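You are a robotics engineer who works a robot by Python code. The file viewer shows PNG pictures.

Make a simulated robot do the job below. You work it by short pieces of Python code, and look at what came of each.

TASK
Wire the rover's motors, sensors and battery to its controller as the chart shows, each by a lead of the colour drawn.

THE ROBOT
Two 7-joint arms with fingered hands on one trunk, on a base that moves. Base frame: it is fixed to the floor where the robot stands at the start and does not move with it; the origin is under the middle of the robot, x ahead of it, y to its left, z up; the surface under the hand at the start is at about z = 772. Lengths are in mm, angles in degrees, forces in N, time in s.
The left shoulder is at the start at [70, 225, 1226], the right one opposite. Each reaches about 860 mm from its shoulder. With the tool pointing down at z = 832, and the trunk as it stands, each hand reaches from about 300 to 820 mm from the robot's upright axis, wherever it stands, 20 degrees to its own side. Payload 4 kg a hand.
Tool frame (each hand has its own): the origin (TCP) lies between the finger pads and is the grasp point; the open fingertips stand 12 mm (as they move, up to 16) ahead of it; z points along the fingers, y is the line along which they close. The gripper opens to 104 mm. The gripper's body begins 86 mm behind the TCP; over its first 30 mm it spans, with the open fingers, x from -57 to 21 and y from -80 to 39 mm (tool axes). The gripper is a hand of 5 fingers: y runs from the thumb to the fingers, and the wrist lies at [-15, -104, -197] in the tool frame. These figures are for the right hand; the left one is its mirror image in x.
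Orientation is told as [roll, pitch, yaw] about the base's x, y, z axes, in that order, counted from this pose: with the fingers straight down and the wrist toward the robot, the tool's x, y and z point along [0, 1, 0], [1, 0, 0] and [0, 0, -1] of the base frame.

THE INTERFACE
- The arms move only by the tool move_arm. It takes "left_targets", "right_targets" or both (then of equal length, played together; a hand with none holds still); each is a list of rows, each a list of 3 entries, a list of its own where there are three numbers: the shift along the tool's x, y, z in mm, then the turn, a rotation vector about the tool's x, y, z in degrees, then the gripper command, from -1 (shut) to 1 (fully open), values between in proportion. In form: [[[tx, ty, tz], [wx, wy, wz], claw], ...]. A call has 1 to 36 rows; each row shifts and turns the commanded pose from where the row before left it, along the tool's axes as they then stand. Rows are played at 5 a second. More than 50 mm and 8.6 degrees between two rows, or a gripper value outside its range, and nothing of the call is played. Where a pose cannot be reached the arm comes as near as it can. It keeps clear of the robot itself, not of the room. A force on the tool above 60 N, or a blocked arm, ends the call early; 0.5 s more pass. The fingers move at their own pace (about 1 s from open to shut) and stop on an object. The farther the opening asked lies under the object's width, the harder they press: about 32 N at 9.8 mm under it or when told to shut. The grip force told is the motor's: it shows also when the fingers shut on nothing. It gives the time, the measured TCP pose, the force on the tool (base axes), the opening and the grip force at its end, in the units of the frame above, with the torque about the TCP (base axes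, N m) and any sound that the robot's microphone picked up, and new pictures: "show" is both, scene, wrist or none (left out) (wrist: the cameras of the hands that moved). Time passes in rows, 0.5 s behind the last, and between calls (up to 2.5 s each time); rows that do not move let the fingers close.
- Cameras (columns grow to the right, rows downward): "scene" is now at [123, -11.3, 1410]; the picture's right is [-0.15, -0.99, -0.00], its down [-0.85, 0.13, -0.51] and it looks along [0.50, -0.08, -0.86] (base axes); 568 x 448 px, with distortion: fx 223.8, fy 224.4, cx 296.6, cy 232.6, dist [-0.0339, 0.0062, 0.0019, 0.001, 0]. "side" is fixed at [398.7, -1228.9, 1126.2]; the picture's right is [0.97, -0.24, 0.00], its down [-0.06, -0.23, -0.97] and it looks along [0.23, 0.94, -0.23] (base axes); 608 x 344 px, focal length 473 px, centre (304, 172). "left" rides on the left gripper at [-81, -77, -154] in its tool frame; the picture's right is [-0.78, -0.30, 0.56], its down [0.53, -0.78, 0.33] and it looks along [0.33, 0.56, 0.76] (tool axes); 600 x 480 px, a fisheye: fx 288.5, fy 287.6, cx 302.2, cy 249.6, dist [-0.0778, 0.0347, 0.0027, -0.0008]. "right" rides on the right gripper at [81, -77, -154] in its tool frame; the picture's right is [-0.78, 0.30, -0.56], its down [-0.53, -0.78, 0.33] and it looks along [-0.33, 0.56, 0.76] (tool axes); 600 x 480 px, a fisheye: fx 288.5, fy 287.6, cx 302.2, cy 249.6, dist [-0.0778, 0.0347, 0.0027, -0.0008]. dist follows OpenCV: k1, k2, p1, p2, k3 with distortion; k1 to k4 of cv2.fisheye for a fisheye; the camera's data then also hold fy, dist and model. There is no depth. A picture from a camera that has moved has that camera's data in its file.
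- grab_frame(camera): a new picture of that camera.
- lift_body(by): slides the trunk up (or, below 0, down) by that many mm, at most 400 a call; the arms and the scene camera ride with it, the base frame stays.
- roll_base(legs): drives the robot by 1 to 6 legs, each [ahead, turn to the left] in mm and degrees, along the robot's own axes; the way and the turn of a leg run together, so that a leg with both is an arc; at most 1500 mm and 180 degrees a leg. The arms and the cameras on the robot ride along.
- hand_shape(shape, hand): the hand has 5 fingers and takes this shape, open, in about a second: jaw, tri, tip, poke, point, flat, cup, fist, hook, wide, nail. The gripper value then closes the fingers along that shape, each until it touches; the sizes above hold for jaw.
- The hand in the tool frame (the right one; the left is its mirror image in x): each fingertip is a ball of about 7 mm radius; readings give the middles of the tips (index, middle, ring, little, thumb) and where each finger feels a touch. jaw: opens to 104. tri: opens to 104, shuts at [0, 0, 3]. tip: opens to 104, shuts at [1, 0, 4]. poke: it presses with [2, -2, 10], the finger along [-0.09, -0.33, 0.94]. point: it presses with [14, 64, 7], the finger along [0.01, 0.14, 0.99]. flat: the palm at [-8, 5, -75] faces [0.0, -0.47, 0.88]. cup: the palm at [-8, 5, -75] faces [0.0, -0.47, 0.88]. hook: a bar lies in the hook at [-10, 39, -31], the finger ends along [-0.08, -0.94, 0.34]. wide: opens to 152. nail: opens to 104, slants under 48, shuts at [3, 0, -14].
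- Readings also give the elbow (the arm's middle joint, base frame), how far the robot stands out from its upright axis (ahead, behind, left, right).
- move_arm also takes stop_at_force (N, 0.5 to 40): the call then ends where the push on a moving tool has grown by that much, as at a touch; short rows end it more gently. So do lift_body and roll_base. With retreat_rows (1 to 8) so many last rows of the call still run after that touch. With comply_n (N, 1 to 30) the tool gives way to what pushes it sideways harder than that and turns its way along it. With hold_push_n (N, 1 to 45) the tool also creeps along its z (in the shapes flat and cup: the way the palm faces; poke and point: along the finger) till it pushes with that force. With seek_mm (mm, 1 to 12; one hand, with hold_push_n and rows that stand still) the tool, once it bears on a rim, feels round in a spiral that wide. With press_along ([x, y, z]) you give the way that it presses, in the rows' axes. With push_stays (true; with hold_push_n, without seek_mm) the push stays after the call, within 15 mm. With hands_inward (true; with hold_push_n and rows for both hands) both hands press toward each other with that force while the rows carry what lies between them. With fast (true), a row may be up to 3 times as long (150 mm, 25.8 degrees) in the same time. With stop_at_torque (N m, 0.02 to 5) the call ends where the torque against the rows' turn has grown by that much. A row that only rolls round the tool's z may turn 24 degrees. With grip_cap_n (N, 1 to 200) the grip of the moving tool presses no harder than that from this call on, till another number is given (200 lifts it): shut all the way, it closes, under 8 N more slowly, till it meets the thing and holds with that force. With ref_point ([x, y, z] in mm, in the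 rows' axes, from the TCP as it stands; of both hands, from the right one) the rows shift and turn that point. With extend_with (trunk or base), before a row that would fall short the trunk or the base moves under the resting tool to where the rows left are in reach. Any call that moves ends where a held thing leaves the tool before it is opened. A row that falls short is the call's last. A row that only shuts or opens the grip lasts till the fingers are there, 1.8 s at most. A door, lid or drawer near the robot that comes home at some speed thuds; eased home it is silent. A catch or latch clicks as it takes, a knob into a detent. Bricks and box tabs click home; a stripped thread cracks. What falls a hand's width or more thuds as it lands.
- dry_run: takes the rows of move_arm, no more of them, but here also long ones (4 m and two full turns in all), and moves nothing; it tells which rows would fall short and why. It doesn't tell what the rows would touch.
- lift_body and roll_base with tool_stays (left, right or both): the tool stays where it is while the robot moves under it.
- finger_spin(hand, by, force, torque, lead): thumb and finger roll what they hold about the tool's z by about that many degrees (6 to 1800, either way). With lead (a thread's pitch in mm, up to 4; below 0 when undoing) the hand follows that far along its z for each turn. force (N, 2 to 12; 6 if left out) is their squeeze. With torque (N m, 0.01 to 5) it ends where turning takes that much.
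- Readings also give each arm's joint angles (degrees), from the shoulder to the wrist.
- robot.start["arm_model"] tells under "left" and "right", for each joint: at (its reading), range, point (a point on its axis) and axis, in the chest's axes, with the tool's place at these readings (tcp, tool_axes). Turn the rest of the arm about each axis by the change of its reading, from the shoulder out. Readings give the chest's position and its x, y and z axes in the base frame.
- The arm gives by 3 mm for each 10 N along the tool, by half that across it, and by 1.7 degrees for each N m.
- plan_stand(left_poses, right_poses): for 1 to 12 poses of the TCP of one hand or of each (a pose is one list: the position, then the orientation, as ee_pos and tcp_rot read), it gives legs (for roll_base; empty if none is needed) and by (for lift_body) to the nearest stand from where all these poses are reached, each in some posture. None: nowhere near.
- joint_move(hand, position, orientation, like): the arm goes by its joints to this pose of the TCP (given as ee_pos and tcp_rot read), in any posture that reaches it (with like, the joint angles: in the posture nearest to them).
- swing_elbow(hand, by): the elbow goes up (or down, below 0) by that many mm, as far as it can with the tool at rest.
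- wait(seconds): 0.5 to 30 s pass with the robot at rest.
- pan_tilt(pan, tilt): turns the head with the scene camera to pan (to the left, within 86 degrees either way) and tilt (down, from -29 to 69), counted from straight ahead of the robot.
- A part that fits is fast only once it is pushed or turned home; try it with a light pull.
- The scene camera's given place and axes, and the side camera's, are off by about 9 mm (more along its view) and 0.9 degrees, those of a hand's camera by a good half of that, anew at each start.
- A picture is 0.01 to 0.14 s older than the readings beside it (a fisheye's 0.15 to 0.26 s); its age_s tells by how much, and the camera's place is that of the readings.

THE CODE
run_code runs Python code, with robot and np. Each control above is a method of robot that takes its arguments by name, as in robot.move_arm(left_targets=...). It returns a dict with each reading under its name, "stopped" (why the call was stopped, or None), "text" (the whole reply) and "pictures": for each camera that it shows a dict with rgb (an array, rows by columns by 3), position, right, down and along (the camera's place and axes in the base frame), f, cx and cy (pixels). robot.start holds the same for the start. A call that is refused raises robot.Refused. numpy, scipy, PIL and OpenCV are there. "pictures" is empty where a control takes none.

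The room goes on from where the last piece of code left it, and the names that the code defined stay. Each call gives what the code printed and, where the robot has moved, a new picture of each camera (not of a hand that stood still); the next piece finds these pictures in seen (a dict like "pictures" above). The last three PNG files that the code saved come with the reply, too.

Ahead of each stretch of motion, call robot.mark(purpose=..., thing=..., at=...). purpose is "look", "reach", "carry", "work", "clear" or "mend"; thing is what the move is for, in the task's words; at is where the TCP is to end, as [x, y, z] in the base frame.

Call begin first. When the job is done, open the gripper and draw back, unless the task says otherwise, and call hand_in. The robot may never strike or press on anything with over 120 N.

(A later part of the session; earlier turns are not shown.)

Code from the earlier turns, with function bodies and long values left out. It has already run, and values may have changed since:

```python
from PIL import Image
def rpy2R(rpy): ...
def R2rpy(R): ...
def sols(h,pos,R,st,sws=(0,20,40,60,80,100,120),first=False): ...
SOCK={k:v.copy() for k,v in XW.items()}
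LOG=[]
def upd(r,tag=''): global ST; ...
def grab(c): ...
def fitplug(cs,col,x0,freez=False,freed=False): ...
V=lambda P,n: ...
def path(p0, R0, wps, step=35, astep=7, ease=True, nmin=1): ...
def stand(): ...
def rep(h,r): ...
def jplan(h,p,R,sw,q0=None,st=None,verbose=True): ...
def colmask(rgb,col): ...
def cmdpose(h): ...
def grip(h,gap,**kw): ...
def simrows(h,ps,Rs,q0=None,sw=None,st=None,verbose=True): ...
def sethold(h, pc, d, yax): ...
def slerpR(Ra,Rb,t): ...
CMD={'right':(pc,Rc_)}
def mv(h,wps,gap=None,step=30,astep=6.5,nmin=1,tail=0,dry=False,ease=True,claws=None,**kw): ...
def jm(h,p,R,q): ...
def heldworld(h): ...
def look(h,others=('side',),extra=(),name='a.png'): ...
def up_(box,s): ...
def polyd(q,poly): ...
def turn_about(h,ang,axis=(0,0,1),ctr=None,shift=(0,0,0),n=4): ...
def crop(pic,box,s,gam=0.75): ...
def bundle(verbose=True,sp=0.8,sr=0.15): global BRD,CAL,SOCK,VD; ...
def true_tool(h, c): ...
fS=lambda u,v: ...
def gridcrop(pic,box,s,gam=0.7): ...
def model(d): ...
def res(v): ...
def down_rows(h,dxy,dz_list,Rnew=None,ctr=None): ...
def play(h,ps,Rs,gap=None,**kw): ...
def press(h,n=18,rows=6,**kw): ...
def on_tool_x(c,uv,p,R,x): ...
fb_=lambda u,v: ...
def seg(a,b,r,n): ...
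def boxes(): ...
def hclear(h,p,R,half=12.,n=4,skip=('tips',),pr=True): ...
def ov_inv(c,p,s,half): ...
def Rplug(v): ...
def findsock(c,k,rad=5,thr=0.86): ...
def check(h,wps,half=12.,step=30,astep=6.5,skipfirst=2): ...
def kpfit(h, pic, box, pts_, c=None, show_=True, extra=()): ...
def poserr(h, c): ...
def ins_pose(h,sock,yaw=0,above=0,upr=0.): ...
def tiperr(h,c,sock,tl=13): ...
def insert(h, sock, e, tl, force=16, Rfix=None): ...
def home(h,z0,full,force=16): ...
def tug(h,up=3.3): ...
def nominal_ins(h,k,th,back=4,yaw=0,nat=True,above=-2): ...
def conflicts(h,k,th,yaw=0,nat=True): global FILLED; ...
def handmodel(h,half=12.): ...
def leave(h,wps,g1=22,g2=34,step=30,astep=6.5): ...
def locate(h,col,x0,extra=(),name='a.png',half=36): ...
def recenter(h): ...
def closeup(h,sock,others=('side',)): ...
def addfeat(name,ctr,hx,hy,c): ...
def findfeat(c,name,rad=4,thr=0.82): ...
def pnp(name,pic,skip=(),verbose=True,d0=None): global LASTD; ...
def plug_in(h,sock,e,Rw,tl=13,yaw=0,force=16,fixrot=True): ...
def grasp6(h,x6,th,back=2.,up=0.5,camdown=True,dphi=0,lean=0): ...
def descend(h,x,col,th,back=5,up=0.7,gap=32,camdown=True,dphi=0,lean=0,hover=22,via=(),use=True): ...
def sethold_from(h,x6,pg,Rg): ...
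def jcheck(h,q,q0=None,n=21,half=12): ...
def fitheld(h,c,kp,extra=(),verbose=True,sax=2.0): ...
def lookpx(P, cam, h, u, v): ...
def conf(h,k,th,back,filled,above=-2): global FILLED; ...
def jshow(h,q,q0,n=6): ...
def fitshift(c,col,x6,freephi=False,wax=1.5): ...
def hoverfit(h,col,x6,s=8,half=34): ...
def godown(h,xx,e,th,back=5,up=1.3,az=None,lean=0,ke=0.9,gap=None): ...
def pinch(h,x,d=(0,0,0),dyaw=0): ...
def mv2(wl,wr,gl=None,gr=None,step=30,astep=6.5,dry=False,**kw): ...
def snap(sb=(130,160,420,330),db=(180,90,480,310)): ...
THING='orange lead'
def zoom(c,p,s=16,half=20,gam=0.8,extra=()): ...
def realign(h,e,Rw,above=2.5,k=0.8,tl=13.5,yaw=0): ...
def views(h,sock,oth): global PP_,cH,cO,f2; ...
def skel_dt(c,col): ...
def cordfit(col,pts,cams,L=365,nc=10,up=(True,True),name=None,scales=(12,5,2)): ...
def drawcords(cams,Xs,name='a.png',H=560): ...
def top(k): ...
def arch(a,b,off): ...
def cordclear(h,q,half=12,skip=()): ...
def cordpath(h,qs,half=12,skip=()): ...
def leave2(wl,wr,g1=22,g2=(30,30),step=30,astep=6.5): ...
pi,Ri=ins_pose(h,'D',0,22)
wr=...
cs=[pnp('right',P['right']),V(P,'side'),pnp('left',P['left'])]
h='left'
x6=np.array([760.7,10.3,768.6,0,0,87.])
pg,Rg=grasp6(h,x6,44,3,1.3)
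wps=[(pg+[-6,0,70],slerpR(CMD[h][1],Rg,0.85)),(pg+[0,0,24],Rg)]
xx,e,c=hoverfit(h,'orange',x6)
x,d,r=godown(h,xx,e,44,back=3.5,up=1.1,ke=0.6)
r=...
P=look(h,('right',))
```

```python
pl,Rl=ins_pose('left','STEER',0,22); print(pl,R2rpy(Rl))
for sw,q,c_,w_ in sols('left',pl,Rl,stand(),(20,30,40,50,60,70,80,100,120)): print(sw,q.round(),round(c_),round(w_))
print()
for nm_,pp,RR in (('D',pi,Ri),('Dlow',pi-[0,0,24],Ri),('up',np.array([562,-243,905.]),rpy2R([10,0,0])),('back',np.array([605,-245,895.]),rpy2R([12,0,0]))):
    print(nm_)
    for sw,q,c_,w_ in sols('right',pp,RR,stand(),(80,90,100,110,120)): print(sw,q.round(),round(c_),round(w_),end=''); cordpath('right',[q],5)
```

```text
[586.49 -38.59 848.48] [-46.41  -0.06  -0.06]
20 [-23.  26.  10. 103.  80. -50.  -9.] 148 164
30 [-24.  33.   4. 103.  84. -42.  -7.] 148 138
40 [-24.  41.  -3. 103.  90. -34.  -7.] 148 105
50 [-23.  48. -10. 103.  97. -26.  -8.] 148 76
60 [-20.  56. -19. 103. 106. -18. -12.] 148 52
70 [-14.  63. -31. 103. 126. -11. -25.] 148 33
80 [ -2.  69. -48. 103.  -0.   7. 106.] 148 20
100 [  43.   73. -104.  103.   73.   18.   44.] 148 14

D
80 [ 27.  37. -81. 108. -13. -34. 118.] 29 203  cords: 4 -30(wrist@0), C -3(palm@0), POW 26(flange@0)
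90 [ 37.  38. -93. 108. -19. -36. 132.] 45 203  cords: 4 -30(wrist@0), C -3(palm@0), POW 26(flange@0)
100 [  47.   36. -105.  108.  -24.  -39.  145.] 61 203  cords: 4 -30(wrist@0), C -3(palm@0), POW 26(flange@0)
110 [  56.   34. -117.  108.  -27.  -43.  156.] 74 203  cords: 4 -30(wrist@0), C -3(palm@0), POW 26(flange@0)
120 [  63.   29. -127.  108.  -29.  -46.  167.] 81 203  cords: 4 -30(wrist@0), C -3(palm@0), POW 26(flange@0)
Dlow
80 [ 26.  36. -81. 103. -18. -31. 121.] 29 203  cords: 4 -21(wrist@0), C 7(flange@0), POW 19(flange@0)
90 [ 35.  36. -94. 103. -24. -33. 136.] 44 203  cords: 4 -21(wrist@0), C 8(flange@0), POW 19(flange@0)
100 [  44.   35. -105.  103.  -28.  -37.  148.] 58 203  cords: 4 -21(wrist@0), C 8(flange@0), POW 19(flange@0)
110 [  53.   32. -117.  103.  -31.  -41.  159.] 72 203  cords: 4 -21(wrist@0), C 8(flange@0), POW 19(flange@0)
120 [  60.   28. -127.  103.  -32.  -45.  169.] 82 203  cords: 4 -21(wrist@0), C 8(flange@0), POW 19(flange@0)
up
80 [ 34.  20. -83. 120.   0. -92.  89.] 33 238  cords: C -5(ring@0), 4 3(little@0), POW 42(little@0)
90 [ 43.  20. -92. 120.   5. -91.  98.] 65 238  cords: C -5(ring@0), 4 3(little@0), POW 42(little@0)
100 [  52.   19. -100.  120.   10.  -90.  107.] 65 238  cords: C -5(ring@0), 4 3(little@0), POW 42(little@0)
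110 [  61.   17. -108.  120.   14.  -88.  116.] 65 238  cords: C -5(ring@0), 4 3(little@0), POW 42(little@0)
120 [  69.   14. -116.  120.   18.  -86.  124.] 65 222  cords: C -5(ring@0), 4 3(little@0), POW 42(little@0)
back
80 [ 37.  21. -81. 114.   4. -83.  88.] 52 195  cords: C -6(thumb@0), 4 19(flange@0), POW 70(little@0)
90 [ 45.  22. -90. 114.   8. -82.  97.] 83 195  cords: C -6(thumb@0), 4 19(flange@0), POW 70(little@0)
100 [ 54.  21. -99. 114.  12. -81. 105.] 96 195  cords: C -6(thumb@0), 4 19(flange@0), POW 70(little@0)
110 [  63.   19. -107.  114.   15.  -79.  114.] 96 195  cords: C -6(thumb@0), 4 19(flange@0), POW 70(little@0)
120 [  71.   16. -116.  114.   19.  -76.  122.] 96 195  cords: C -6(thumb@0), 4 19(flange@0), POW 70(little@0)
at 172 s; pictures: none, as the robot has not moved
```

```python
p,R=CMD['left']; wl=[(p+[-3,-6,32],slerpR(R,Rl,0.06)),(np.array([745,-25,845.]),slerpR(R,Rl,0.35)),(np.array([715,-45,875.]),slerpR(R,Rl,0.58))]
wr=[(np.array([725,-325,915.]),rpy2R([9,0,0])),(np.array([680,-275,958.]),rpy2R([6,0,0]))]
o=mv2(wl,wr,dry=True); ql=o['left'][-1][0]; qr=o['right'][-1][0]; cordpath('right',[a[0] for a in o['right']],5); cordpath('left',[a[0] for a in o['left']],5)
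qs=jplan('left',pl+[8,0,10],Rl,48,q0=ql); jshow('left',qs[0],ql); jcheck('left',qs[0],ql,half=5)
pa=np.array([575,-232,962.]); Ra=rpy2R([3,0,0])
qs=jplan('right',pa,Ra,100,q0=qr); jshow('right',qs[0],qr); cordpath('right',[qr+(qs[0]-qr)*t for t in np.linspace(0,1,9)],5)
wd=[(np.array([554,-231,930.]),Ra),(np.array([554,-233,885.]),rpy2R([6,0,0])),(np.array([578,-245,868.]),rpy2R([24,0,0])),(pi+[0,0,2],Ri)]
ps,Rs=path(pa,Ra,wd,18,5); o=simrows('right',ps,Rs,q0=qs[0])
for pp,RR,a in zip(ps,Rs,o): print(pp.round(),R2rpy(RR).round()[0],round(a[2]),np.round(a[3]),end=''); cordpath('right',[a[0]],5)
```

```text
n 10 ok True end [ 58.  59. -95. 106.  24. -41.  81.] sw 91 clear min [166.  44.] end [208.  52.] maxstep 7.0 min|j6| 41.0
n 10 ok True end [ 49.  21. -75. 111.  18. -88.  80.] sw 83 clear min [107.  55.] end [107. 120.] maxstep 4.0 min|j6| 59.0
every row is in reach
arms apart 84 span [364, 350, 338, 325, 312, 299, 285, 270, 254, 247]
left (('middle', 'wallB'), np.float64(52.63745113356333))
right (('middle', 'wallB'), np.float64(71.59396251859596))
  cords: C 78(flange@0), 4 95(flange@6), POW 155(thumb@9)
  cords: C 65(cam@0), 4 138(cam@0), POW 165(fore@0)
[-22.  48.  -8. 104.  93. -28.  -4.] min clear [153.  52.] tcp [[715, -45, 875], [676, -93, 856], [645, -123, 852], [624, -127, 855], [610, -99, 858], [594, -39, 858]]
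  tcp [715. -45. 875.] cam [ 627. -106. 1051.] wrist [ 610.    1. 1067.]
  tcp [676. -93. 856.] cam [ 607. -119. 1049.] wrist [ 601.  -10. 1050.]
  tcp [ 645. -123.  852.] cam [ 589. -112. 1050.] wrist [ 588.   -4. 1032.]
  tcp [ 624. -127.  855.] cam [ 570.  -83. 1049.] wrist [ 567.   20. 1013.]
  tcp [610. -99. 858.] cam [ 545.  -37. 1044.] wrist [536.  60. 995.]
  tcp [594. -39. 858.] cam [ 509.   21. 1037.] wrist [491. 115. 983.]
hand min ('tips', 'ctrl') 33 at 0.55 other arm 146
[  57.   12.  -93.  120.   19. -103.  100.] min clear [107. 120.] tcp [[680, -275, 958], [658, -261, 959], [636, -249, 960], [615, -241, 961], [594, -235, 961], [575, -232, 962]]
[  57.   12.  -93.  120. -161.  103.  -80.] min clear [ 43. 100.] tcp [[680, -275, 958], [723, -161, 1090], [609, -74, 1192], [457, -56, 1136], [451, -118, 993], [575, -232, 962]]
  tcp [ 680. -275.  958.] cam [ 595. -205. 1132.] wrist [ 576. -311. 1152.]
  tcp [ 658. -261.  959.] cam [ 574. -190. 1134.] wrist [ 556. -295. 1154.]
  tcp [ 636. -249.  960.] cam [ 553. -177. 1134.] wrist [ 535. -282. 1156.]
  tcp [ 615. -241.  961.] cam [ 532. -166. 1134.] wrist [ 514. -272. 1157.]
  tcp [ 594. -235.  961.] cam [ 511. -158. 1134.] wrist [ 492. -263. 1158.]
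  tcp [ 575. -232.  962.] cam [ 490. -153. 1132.] wrist [ 471. -257. 1158.]
  cords: C 33(tips@6), 4 50(little@8), POW 96(tips@8)
n 14 ok True end [ 37.  38. -93. 108. -19. -36. 132.] sw 90 clear min [ 46. 203.] end [ 46. 203.] maxstep 7.0 min|j6| 36.0
[ 568. -232.  955.] 3.0 100 [104. 232.]  cords: C 33(tips@0), 4 43(little@0), POW 89(tips@0)
[ 557. -231.  942.] 3.0 100 [ 87. 243.]  cords: C 31(tips@0), 4 32(little@0), POW 76(little@0)
[ 554. -231.  925.] 3.0 100 [ 76. 246.]  cords: 4 19(little@0), C 21(ring@0), POW 61(little@0)
[ 554. -232.  907.] 4.0 100 [ 63. 246.]  cords: 4 7(little@0), C 7(ring@0), POW 48(little@0)
[ 554. -232.  890.] 6.0 100 [ 51. 246.]  cords: 4 -2(little@0), C -0(middle@0), POW 36(little@0)
[ 556. -234.  880.] 10.0 99 [ 46. 244.]  cords: C -2(middle@0), 4 -0(little@0), POW 29(little@0)
[ 563. -238.  875.] 14.0 98 [ 48. 237.]  cords: C -10(palm@0), 4 -7(palm@0), POW 26(little@0)
[ 571. -242.  871.] 19.0 98 [ 53. 229.]  cords: 4 -13(palm@0), C -8(palm@0), POW 27(little@0)
[ 578. -245.  868.] 24.0 97 [ 58. 222.]  cords: 4 -10(palm@0), C -9(palm@0), POW 26(flange@0)
[ 583. -248.  865.] 29.0 96 [ 60. 217.]  cords: C -10(palm@0), 4 -8(flange@0), POW 21(flange@0)
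[ 588. -251.  862.] 34.0 95 [ 56. 212.]  cords: 4 -13(palm@0), C -10(palm@0), POW 19(flange@0)
[ 592. -253.  859.] 39.0 93 [ 51. 208.]  cords: 4 -20(wrist@0), C -10(palm@0), POW 21(flange@0)
[ 596. -255.  857.] 44.0 91 [ 47. 204.]  cords: 4 -28(wrist@0), C -9(palm@0), POW 25(flange@0)
[ 597. -256.  856.] 46.0 90 [ 46. 203.]  cords: 4 -31(wrist@0), C -5(palm@0), POW 26(flange@0)
at 172 s; pictures: scene, side
```

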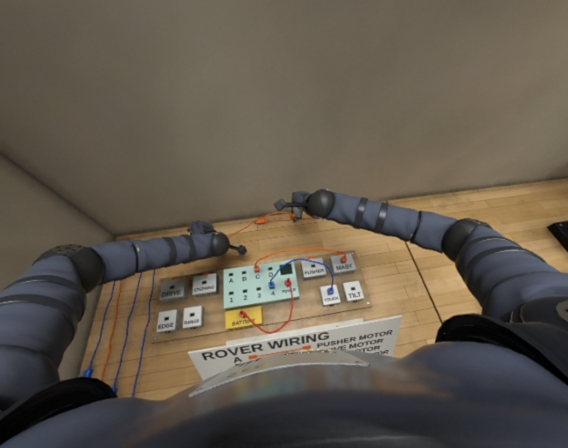

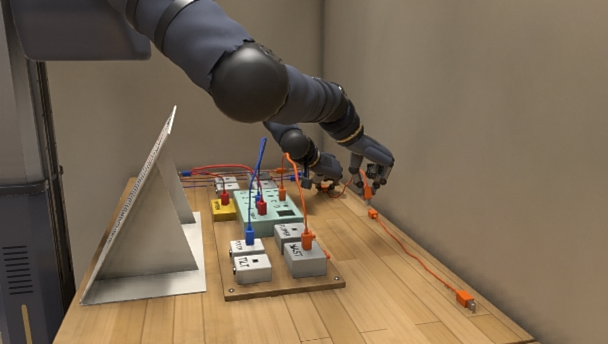

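```python
pm=np.array([655,-30,875.]); Rm=rpy2R([-26,0,0])
q1=jplan('left',pm,Rm,70,q0=ql)[0]; q2=jplan('left',pl,Rl,49,q0=q1)[0]; jcheck('left',q2,q1,half=5)
robot.mark(purpose='carry',thing=THING,at=pl.tolist())
r=mv2(wl,wr)
if not r['stopped']:
    r=jm('left',pm,Rm,q1)
    r=jm('left',pl,Rl,q2)
    robot.mark(purpose='carry',thing=THING,at=pi.tolist())
    r=jm('right',pa,Ra,jplan('right',pa,Ra,104,verbose=False)[0])
P=snap()
```

```text
[  8.  64. -43. 109.  41. -28.  56.] min clear [183.  31.] tcp [[715, -45, 875], [698, -57, 869], [684, -61, 867], [672, -58, 867], [663, -47, 870], [655, -30, 875]]
[   8.   64.  -43.  109. -139.   28. -124.] min clear [177.  31.] tcp [[715, -45, 875], [763, -48, 918], [779, -72, 979], [742, -112, 1005], [683, -117, 955], [655, -30, 875]]
[-23.  48.  -9. 103.  96. -27.  -7.] min clear [148.  31.] tcp [[655, -30, 875], [639, -43, 865], [624, -52, 858], [611, -55, 853], [598, -51, 851], [586, -39, 848]]
hand min ('tips', 'STEERbox') 30 at 1.0 other arm 236
t 174.3 stop: None | pos [715.7 -44.9 873.2] rpy [-8.8 -0.7 -0.7] F [-1.2, -0.9, 0.6] gap 9.0 32.1
   q [57.2, 59.0, -94.0, 106.0, 23.7, -41.5, 81.1] sw 91 clear 207/51 chest z 1309.1
    left_touch : [[-1.7, 8.9, 4.1], None, None, None, [0.2, -7.2, 2.1]]
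    right_touch : [[0.2, 8.5, 3.8], None, None, None, [0.1, -8.3, 2.9]]
    left joints allow a turn about the tool's z of : [30.0, -140.0]
    right joints allow a turn about the tool's z of : [40.0, -240.0]
t 174.3 stop: None | pos [ 681.9 -275.9  959.9] rpy [6.  0.2 0. ] F [-0.1, 0.5, -0.5] gap 6.1 32.1
   q [49.3, 21.7, -74.9, 110.9, 18.8, -87.8, 79.4] sw 83 clear 108/119 chest z 1309.1
    left_touch : [[-1.7, 8.9, 4.1], None, None, None, [0.2, -7.2, 2.1]]
    right_touch : [[0.2, 8.5, 3.8], None, None, None, [0.1, -8.3, 2.9]]
    left joints allow a turn about the tool's z of : [30.0, -140.0]
    right joints allow a turn about the tool's z of : [40.0, -240.0]
t 176.8 stop: None | pos [656.2 -29.7 874.2] rpy [-25.9  -0.2   0.2] F [0.1, 1.0, 0.4] gap 9.2 32.1
   q [7.8, 64.2, -42.0, 109.6, 40.5, -27.8, 55.6] sw 70 clear 182/31 chest z 1309.3
    left_touch : [[-0.9, 8.7, 4.2], None, None, None, [-2.4, -6.5, 2.0]]
    right_touch : [[0.9, 8.3, 3.4], None, None, None, [0.1, -7.4, 3.2]]
t 178.9 stop: None | pos [587.8 -37.8 847.5] rpy [-46.6  -0.2   0. ] F [0.1, -0.3, -0.2] gap 8.9 31.7
   q [-23.3, 48.0, -9.3, 103.0, 96.7, -26.5, -8.1] sw 49 clear 147/78 chest z 1308.4
    left_touch : [[-0.5, 9.0, 4.7], None, None, None, [4.4, -5.9, 2.1]]
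    right_touch : [[0.5, 7.7, 3.7], None, None, None, [0.2, -7.8, 3.2]]
t 181.3 stop: None | pos [ 574.8 -231.5  963.1] rpy [ 3.1 -0.2 -0.1] F [-0.2, 0.0, 0.4] gap 6.5 32.4
   q [57.0, 12.3, -93.4, 120.5, 19.3, -103.2, 100.5] sw 100 clear 113/225 chest z 1308.6
    left_touch : [[-1.1, 10.8, 4.6], None, None, None, [-1.2, -4.6, 2.3]]
    right_touch : [[0.9, 7.8, 3.8], None, None, None, [-0.1, -7.8, 2.8]]
at 182 s; pictures: scene, right, left, side, a.png, b.png, c.png
```

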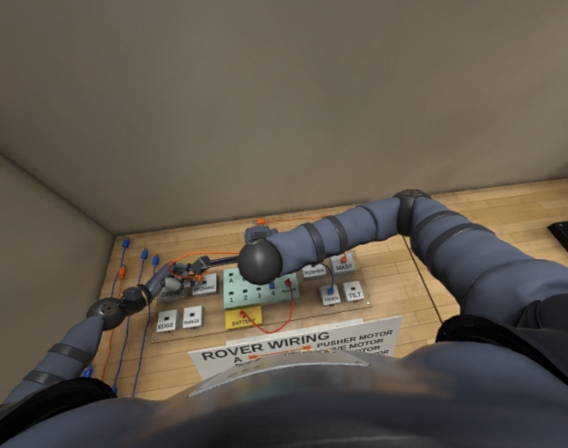

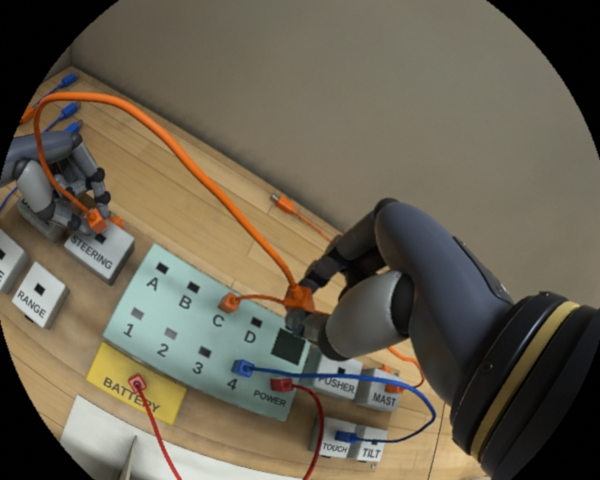

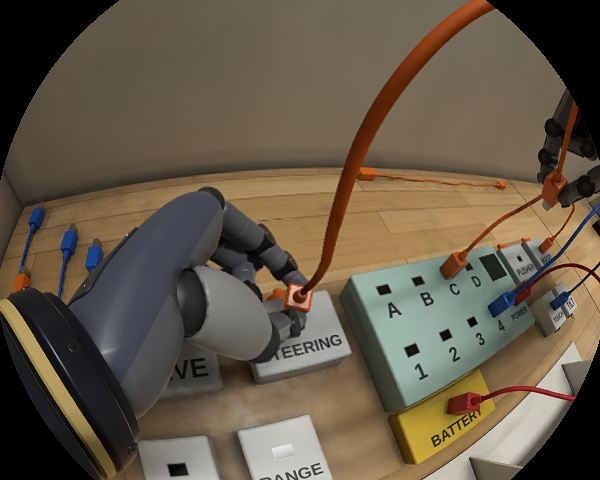

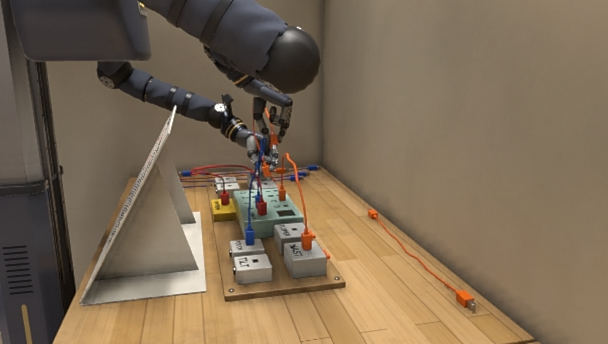

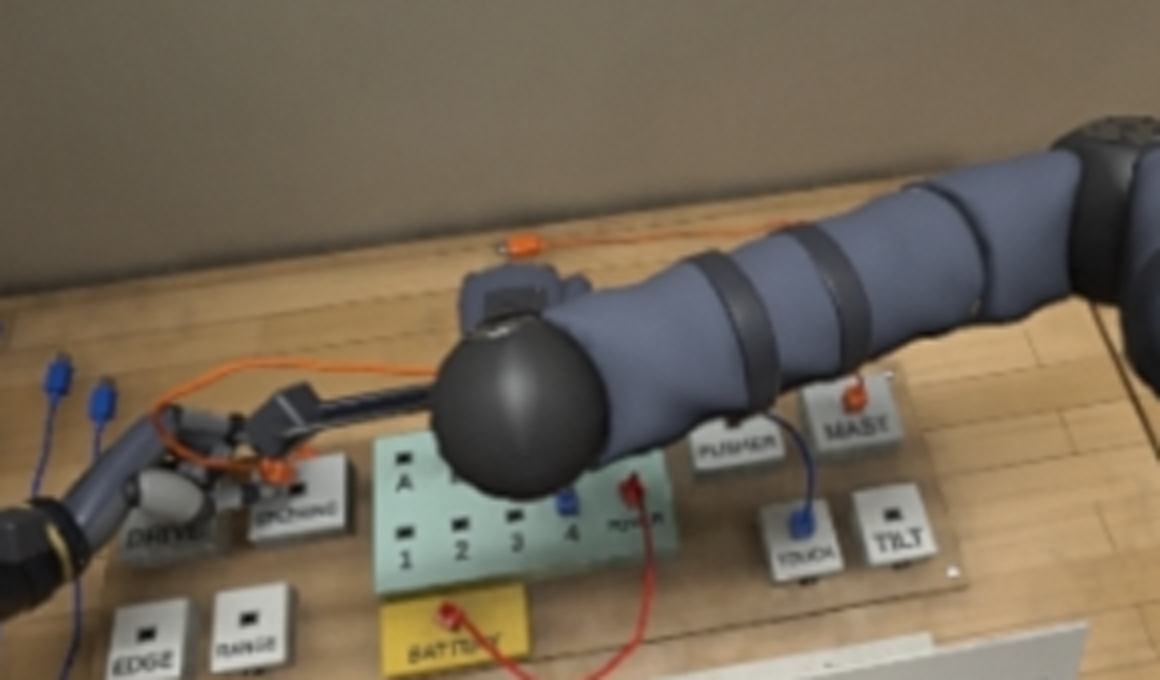

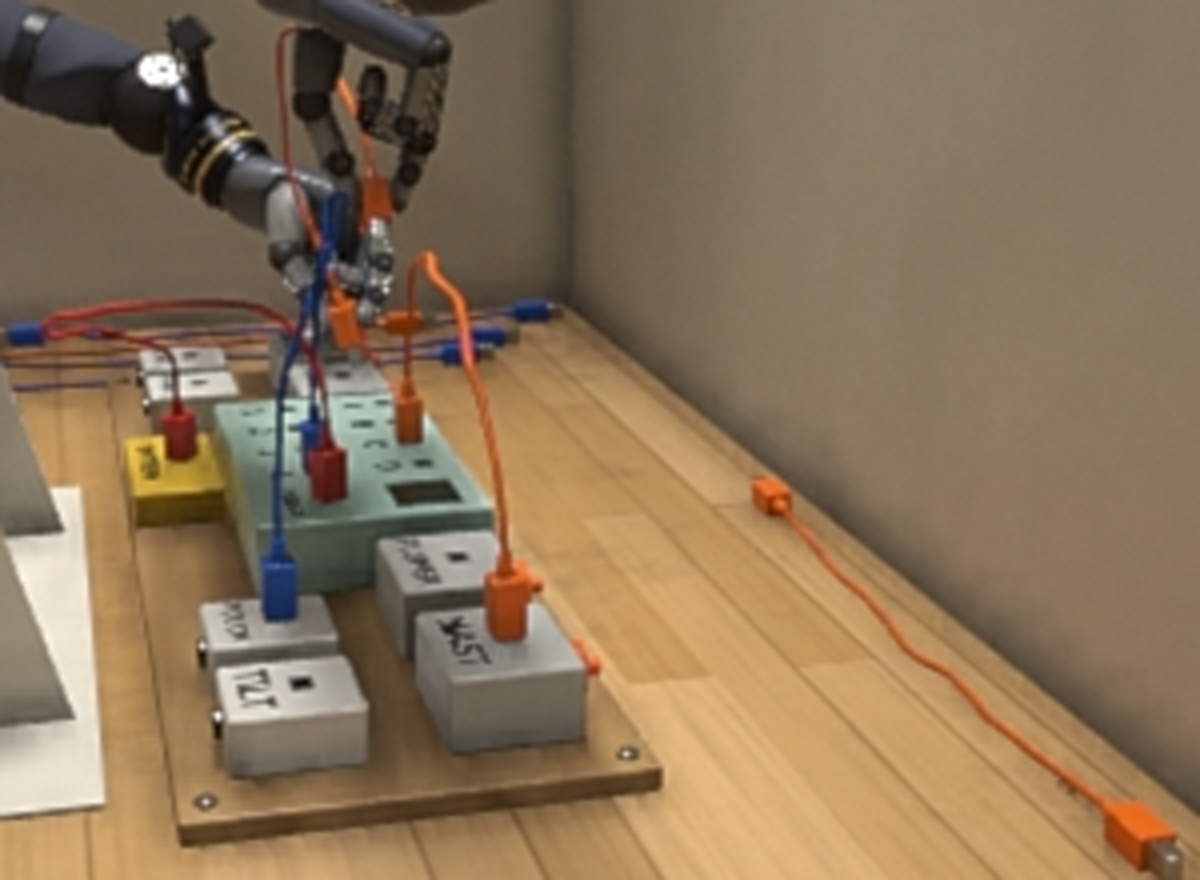

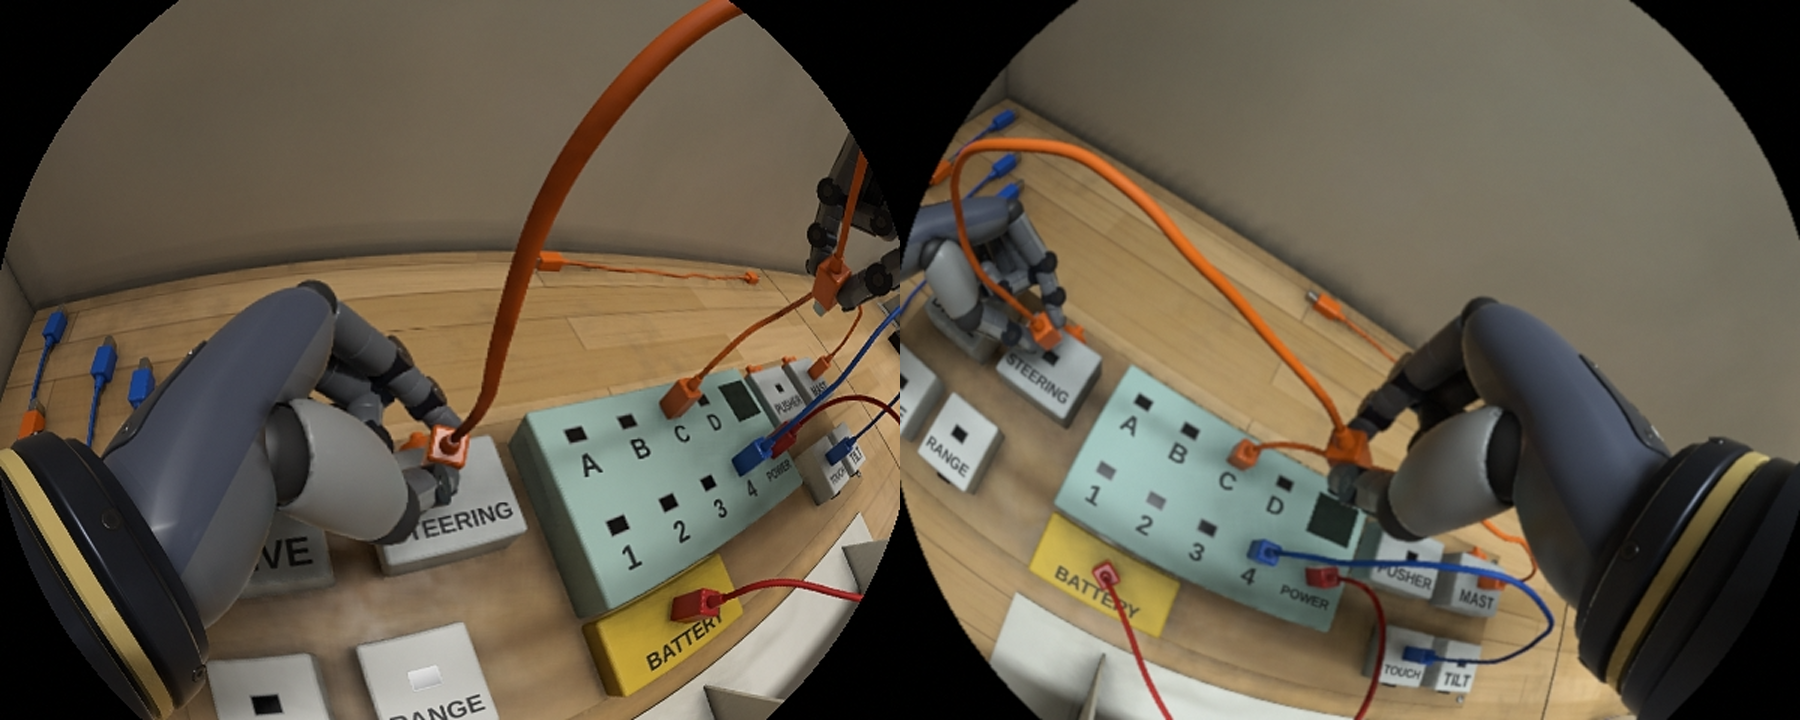

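```python
for t,r_ in LOG[-6:]: print(r_['t'],t,r_['left_fingertips'][0],r_['left_fingertips'][4],r_['left_finger_gap'],r_['left_finger_force'],r_['left_touch'][0],r_['left_touch'][4])
views('left','STEER','right')
i3,f3=zoom(V(P,'side'),SOCK['STEER']+[0,0,25],20,20); Image.fromarray(i3).save('b.png')
```

```text
Traceback (most recent call last):
  File "code128", line 2, in <module>
    for t,r_ in LOG[-6:]: print(r_['t'],t,r_['left_fingertips'][0],r_['left_fingertips'][4],r_['left_finger_gap'],r_['left_finger_force'],r_['left_touch'][0],r_['left_touch'][4])
                                                                                                                                          ~~^^^^^^^^^^^^^^
KeyError: 'left_touch'
at 182 s; pictures: none, as the robot has not moved
```

```python
for t,r_ in LOG[-6:]: print(r_['t'],t,r_['left_fingertips'][0],r_['left_fingertips'][4],r_['left_finger_gap'],r_['left_finger_force'],r_.get('left_touch'))
views('left','STEER','right')
i3,f3=zoom(V(P,'side'),SOCK['STEER']+[0,0,25],20,20); Image.fromarray(i3).save('b.png')
```

```text
169.8 mv [0.5, 21.6, 4.3] [0.0, -23.6, 2.8] 30.7 0.1 None
171.0 pinch [-0.7, 13.4, 5.0] [-0.3, -15.0, 3.6] 9.8 28.6 [[-0.8, 7.7, 4.7], None, None, None, [0.2, -8.2, 2.7]]
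174.3 mv2 [-0.7, 12.4, 4.7] [-0.5, -10.9, 2.1] 9.0 32.1 [[-1.7, 8.9, 4.1], None, None, None, [0.2, -7.2, 2.1]]
176.8 jm [-0.7, 12.4, 4.7] [-3.3, -11.9, 2.1] 9.2 32.1 [[-0.9, 8.7, 4.2], None, None, None, [-2.4, -6.5, 2.0]]
178.9 jm [-0.7, 12.4, 4.7] [6.3, -10.2, 0.7] 8.9 31.7 [[-0.5, 9.0, 4.7], None, None, None, [4.4, -5.9, 2.1]]
181.3 jm [-0.4, 14.2, 4.4] [-0.3, -10.0, 2.4] 9.3 31.2 [[-1.1, 10.8, 4.6], None, None, None, [-1.2, -4.6, 2.3]]
pnp left 20 ['A', 'B', '1', '2', '3', 'PUSH'] [ 0.37 -0.98 -0.02 -0.14  0.11  0.02] res med 0.10 max 0.55
pnp right 34 ['A', 'B', 'D', '1', '2', '3', 'STEER', 'RANGE'] [ 0.04 -0.52  0.21  0.06  0.1   0.07] res med 0.05 max 0.80
[-0.4, 14.2, 4.4] [-0.3, -10.0, 2.4]
at 182 s; pictures: a.png, b.png
```

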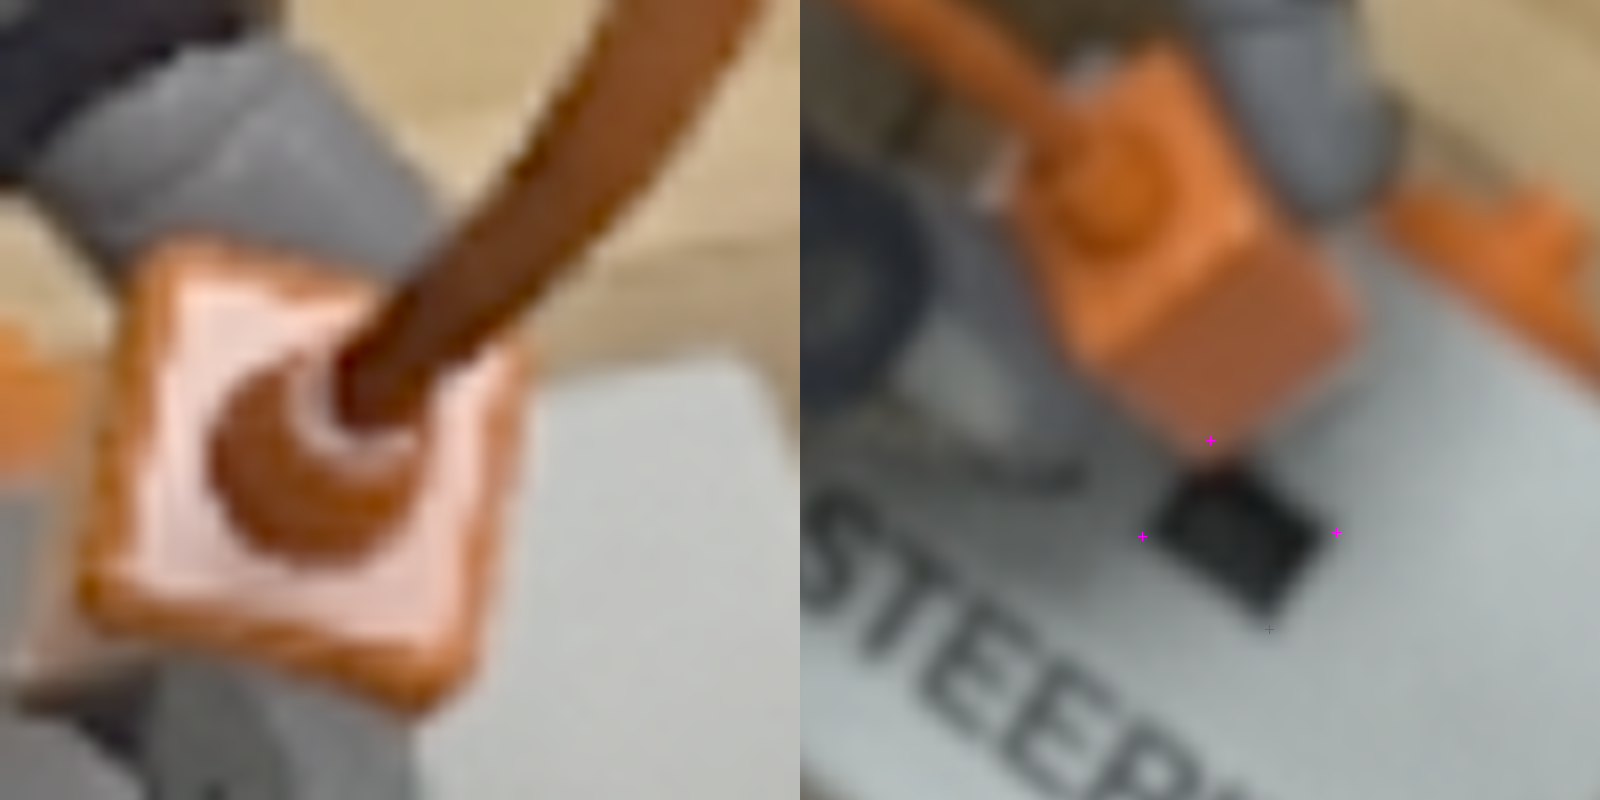

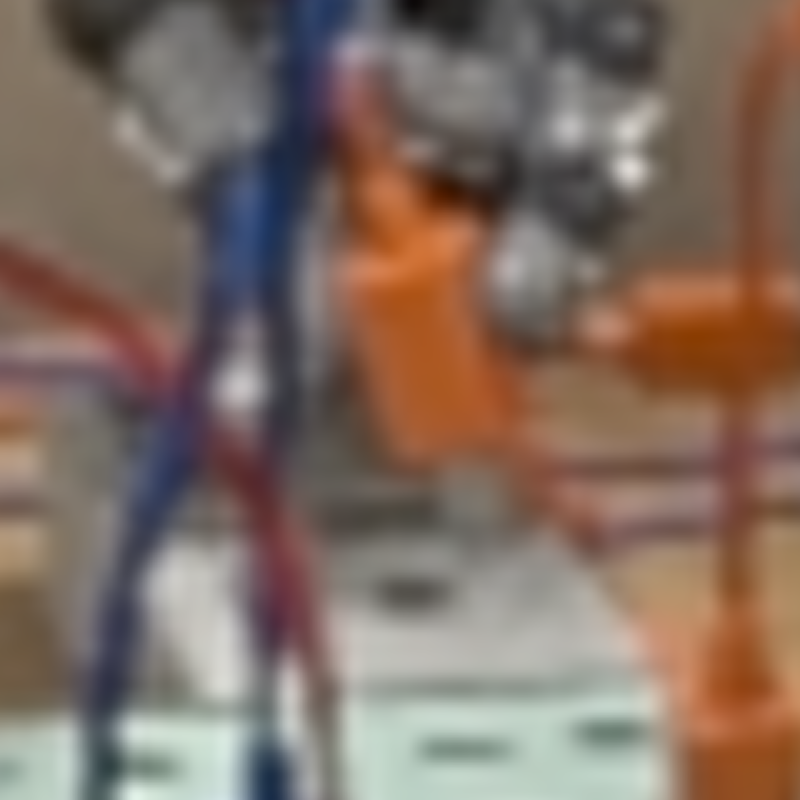

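```python
robot.mark(purpose='mend',thing=THING,at=CMD['left'][0].tolist())
r=upd(robot.move_arm(left_targets=[[[0,0,0],[0,0,0],-1]]*2,right_targets=[[[0,0,0],[0,0,0],-1]]*2,grip_cap_n=15),'cap'); rep('left',r); print(r['right_finger_force'],r['right_fingertips'])
views('left','STEER','right')
cS=V({'side':grab('side')},'side'); i3,f3=zoom(cS,SOCK['STEER']+[0,0,25],20,20); Image.fromarray(i3).save('b.png')
```

```text
t 183.2 stop: None | pos [587.9 -37.9 847.6] rpy [-46.6  -0.2   0. ] F [0.2, 1.1, -0.8] gap 11.1 15.7
   q [-23.3, 48.0, -9.4, 103.0, 96.7, -26.5, -8.1] sw 49 clear 147/78 chest z 1308.6
    left_mean force : [0.03, -0.22, -0.02]
    left_touch : [[-1.5, 7.4, 2.8], None, None, None, [-2.9, -9.3, 3.0]]
    right_mean force : [-0.08, 0.06, -0.02]
    right_touch : [[1.2, 5.0, 4.2], None, None, None, [-0.3, -11.2, 3.2]]
    left joints allow a turn about the tool's z of : [160.0, 0.0]
    right joints allow a turn about the tool's z of : [60.0, -90.0]
15.7 [[0.3, 9.1, 4.4], [-8.7, -2.7, -59.5], [-24.6, -4.4, -65.4], [-37.0, -4.5, -70.2], [0.0, -16.4, 3.0]]
pnp left 21 ['A', 'B', 'D', '1', '2', '3', 'PUSH'] [ 0.47 -1.07 -0.03 -0.14  0.09  0.03] res med 0.10 max 0.60
pnp right 31 ['A', 'B', 'D', '1', '2', '3', 'RANGE'] [ 0.13 -0.57  0.27  0.06  0.1   0.08] res med 0.05 max 0.40
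[-1.4, 10.7, 2.2] [-4.2, -13.3, 3.4]
at 186 s; pictures: scene, side, a.png, b.png
```

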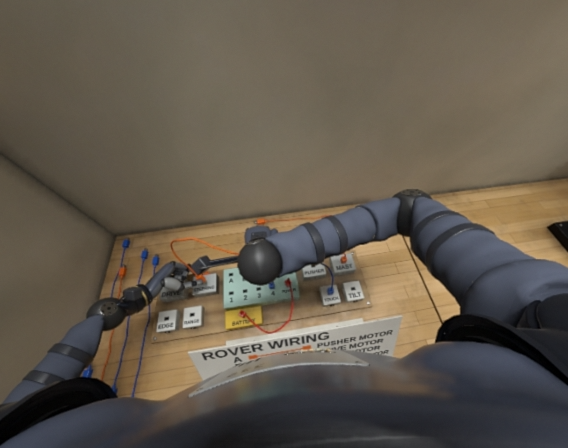

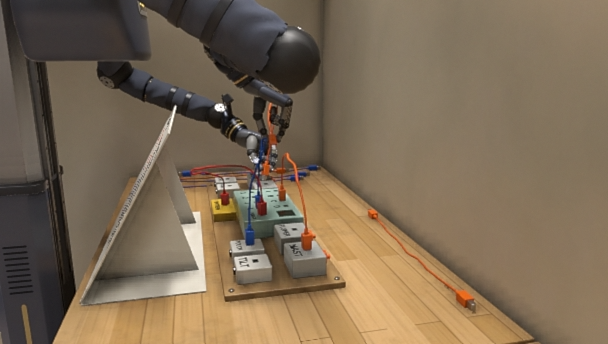

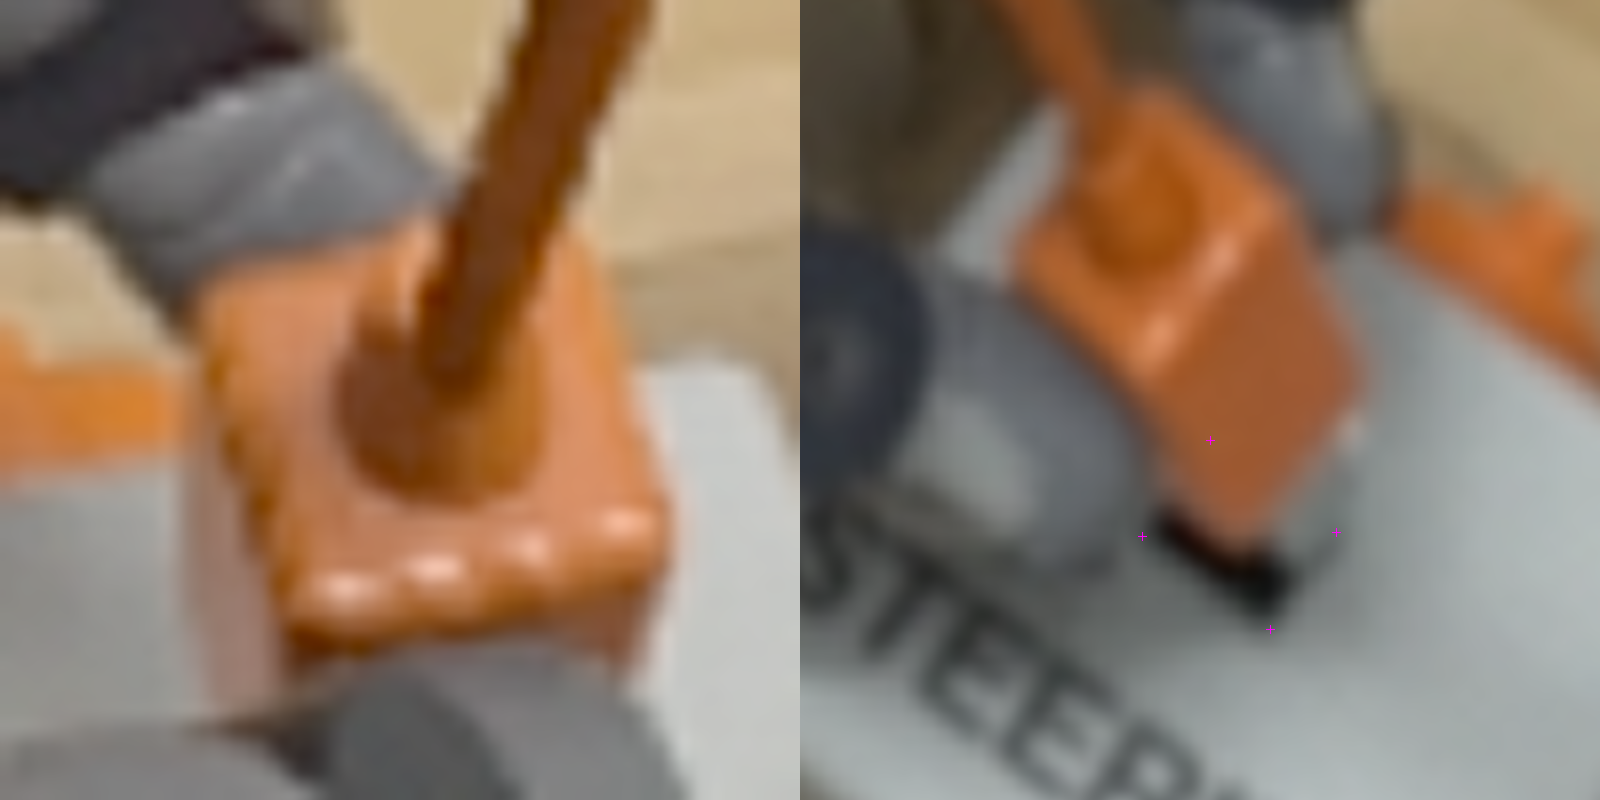

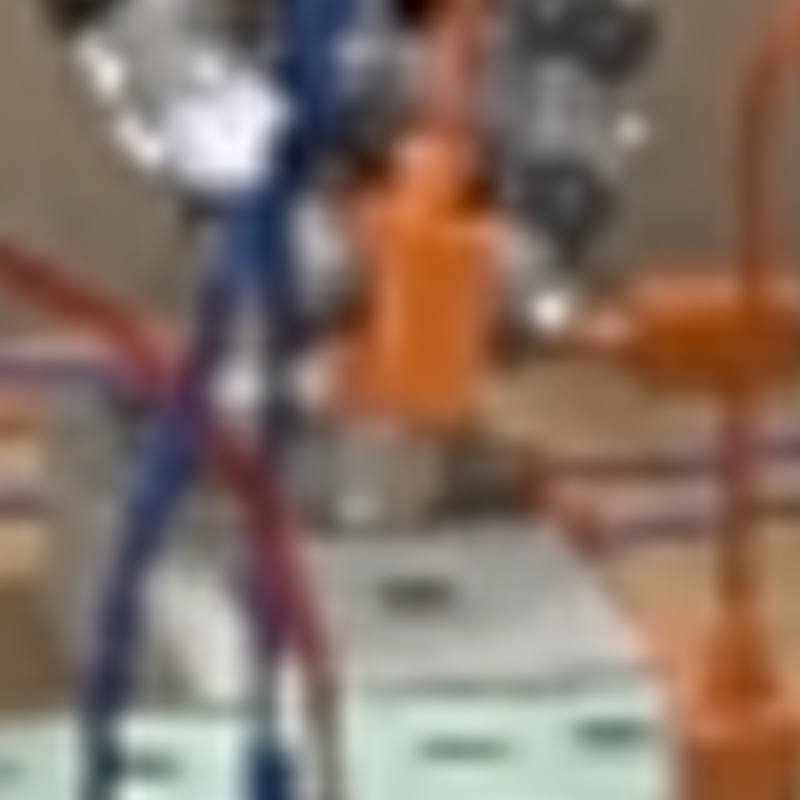

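```python
old=PP_['left']
views('left','STEER','right')
cS=V({'side':grab('side')},'side'); i3,f3=zoom(cS,SOCK['STEER']+[0,0,25],20,20); Image.fromarray(i3).save('b.png')
print(np.abs(old['rgb'][268:318,280:330].astype(int)-PP_['left']['rgb'][268:318,280:330]).mean())
```

```text
pnp left 20 ['A', 'B', '1', '2', '3', 'PUSH'] [ 0.42 -1.06  0.01 -0.15  0.1   0.03] res med 0.10 max 0.57
pnp right 31 ['A', 'B', 'D', '1', '2', '3', 'RANGE'] [ 0.18 -0.64  0.32  0.05  0.08  0.07] res med 0.05 max 0.27
[-1.4, 10.7, 2.2] [-4.2, -13.3, 3.4]
34.3524
at 186 s; pictures: a.png, b.png
```

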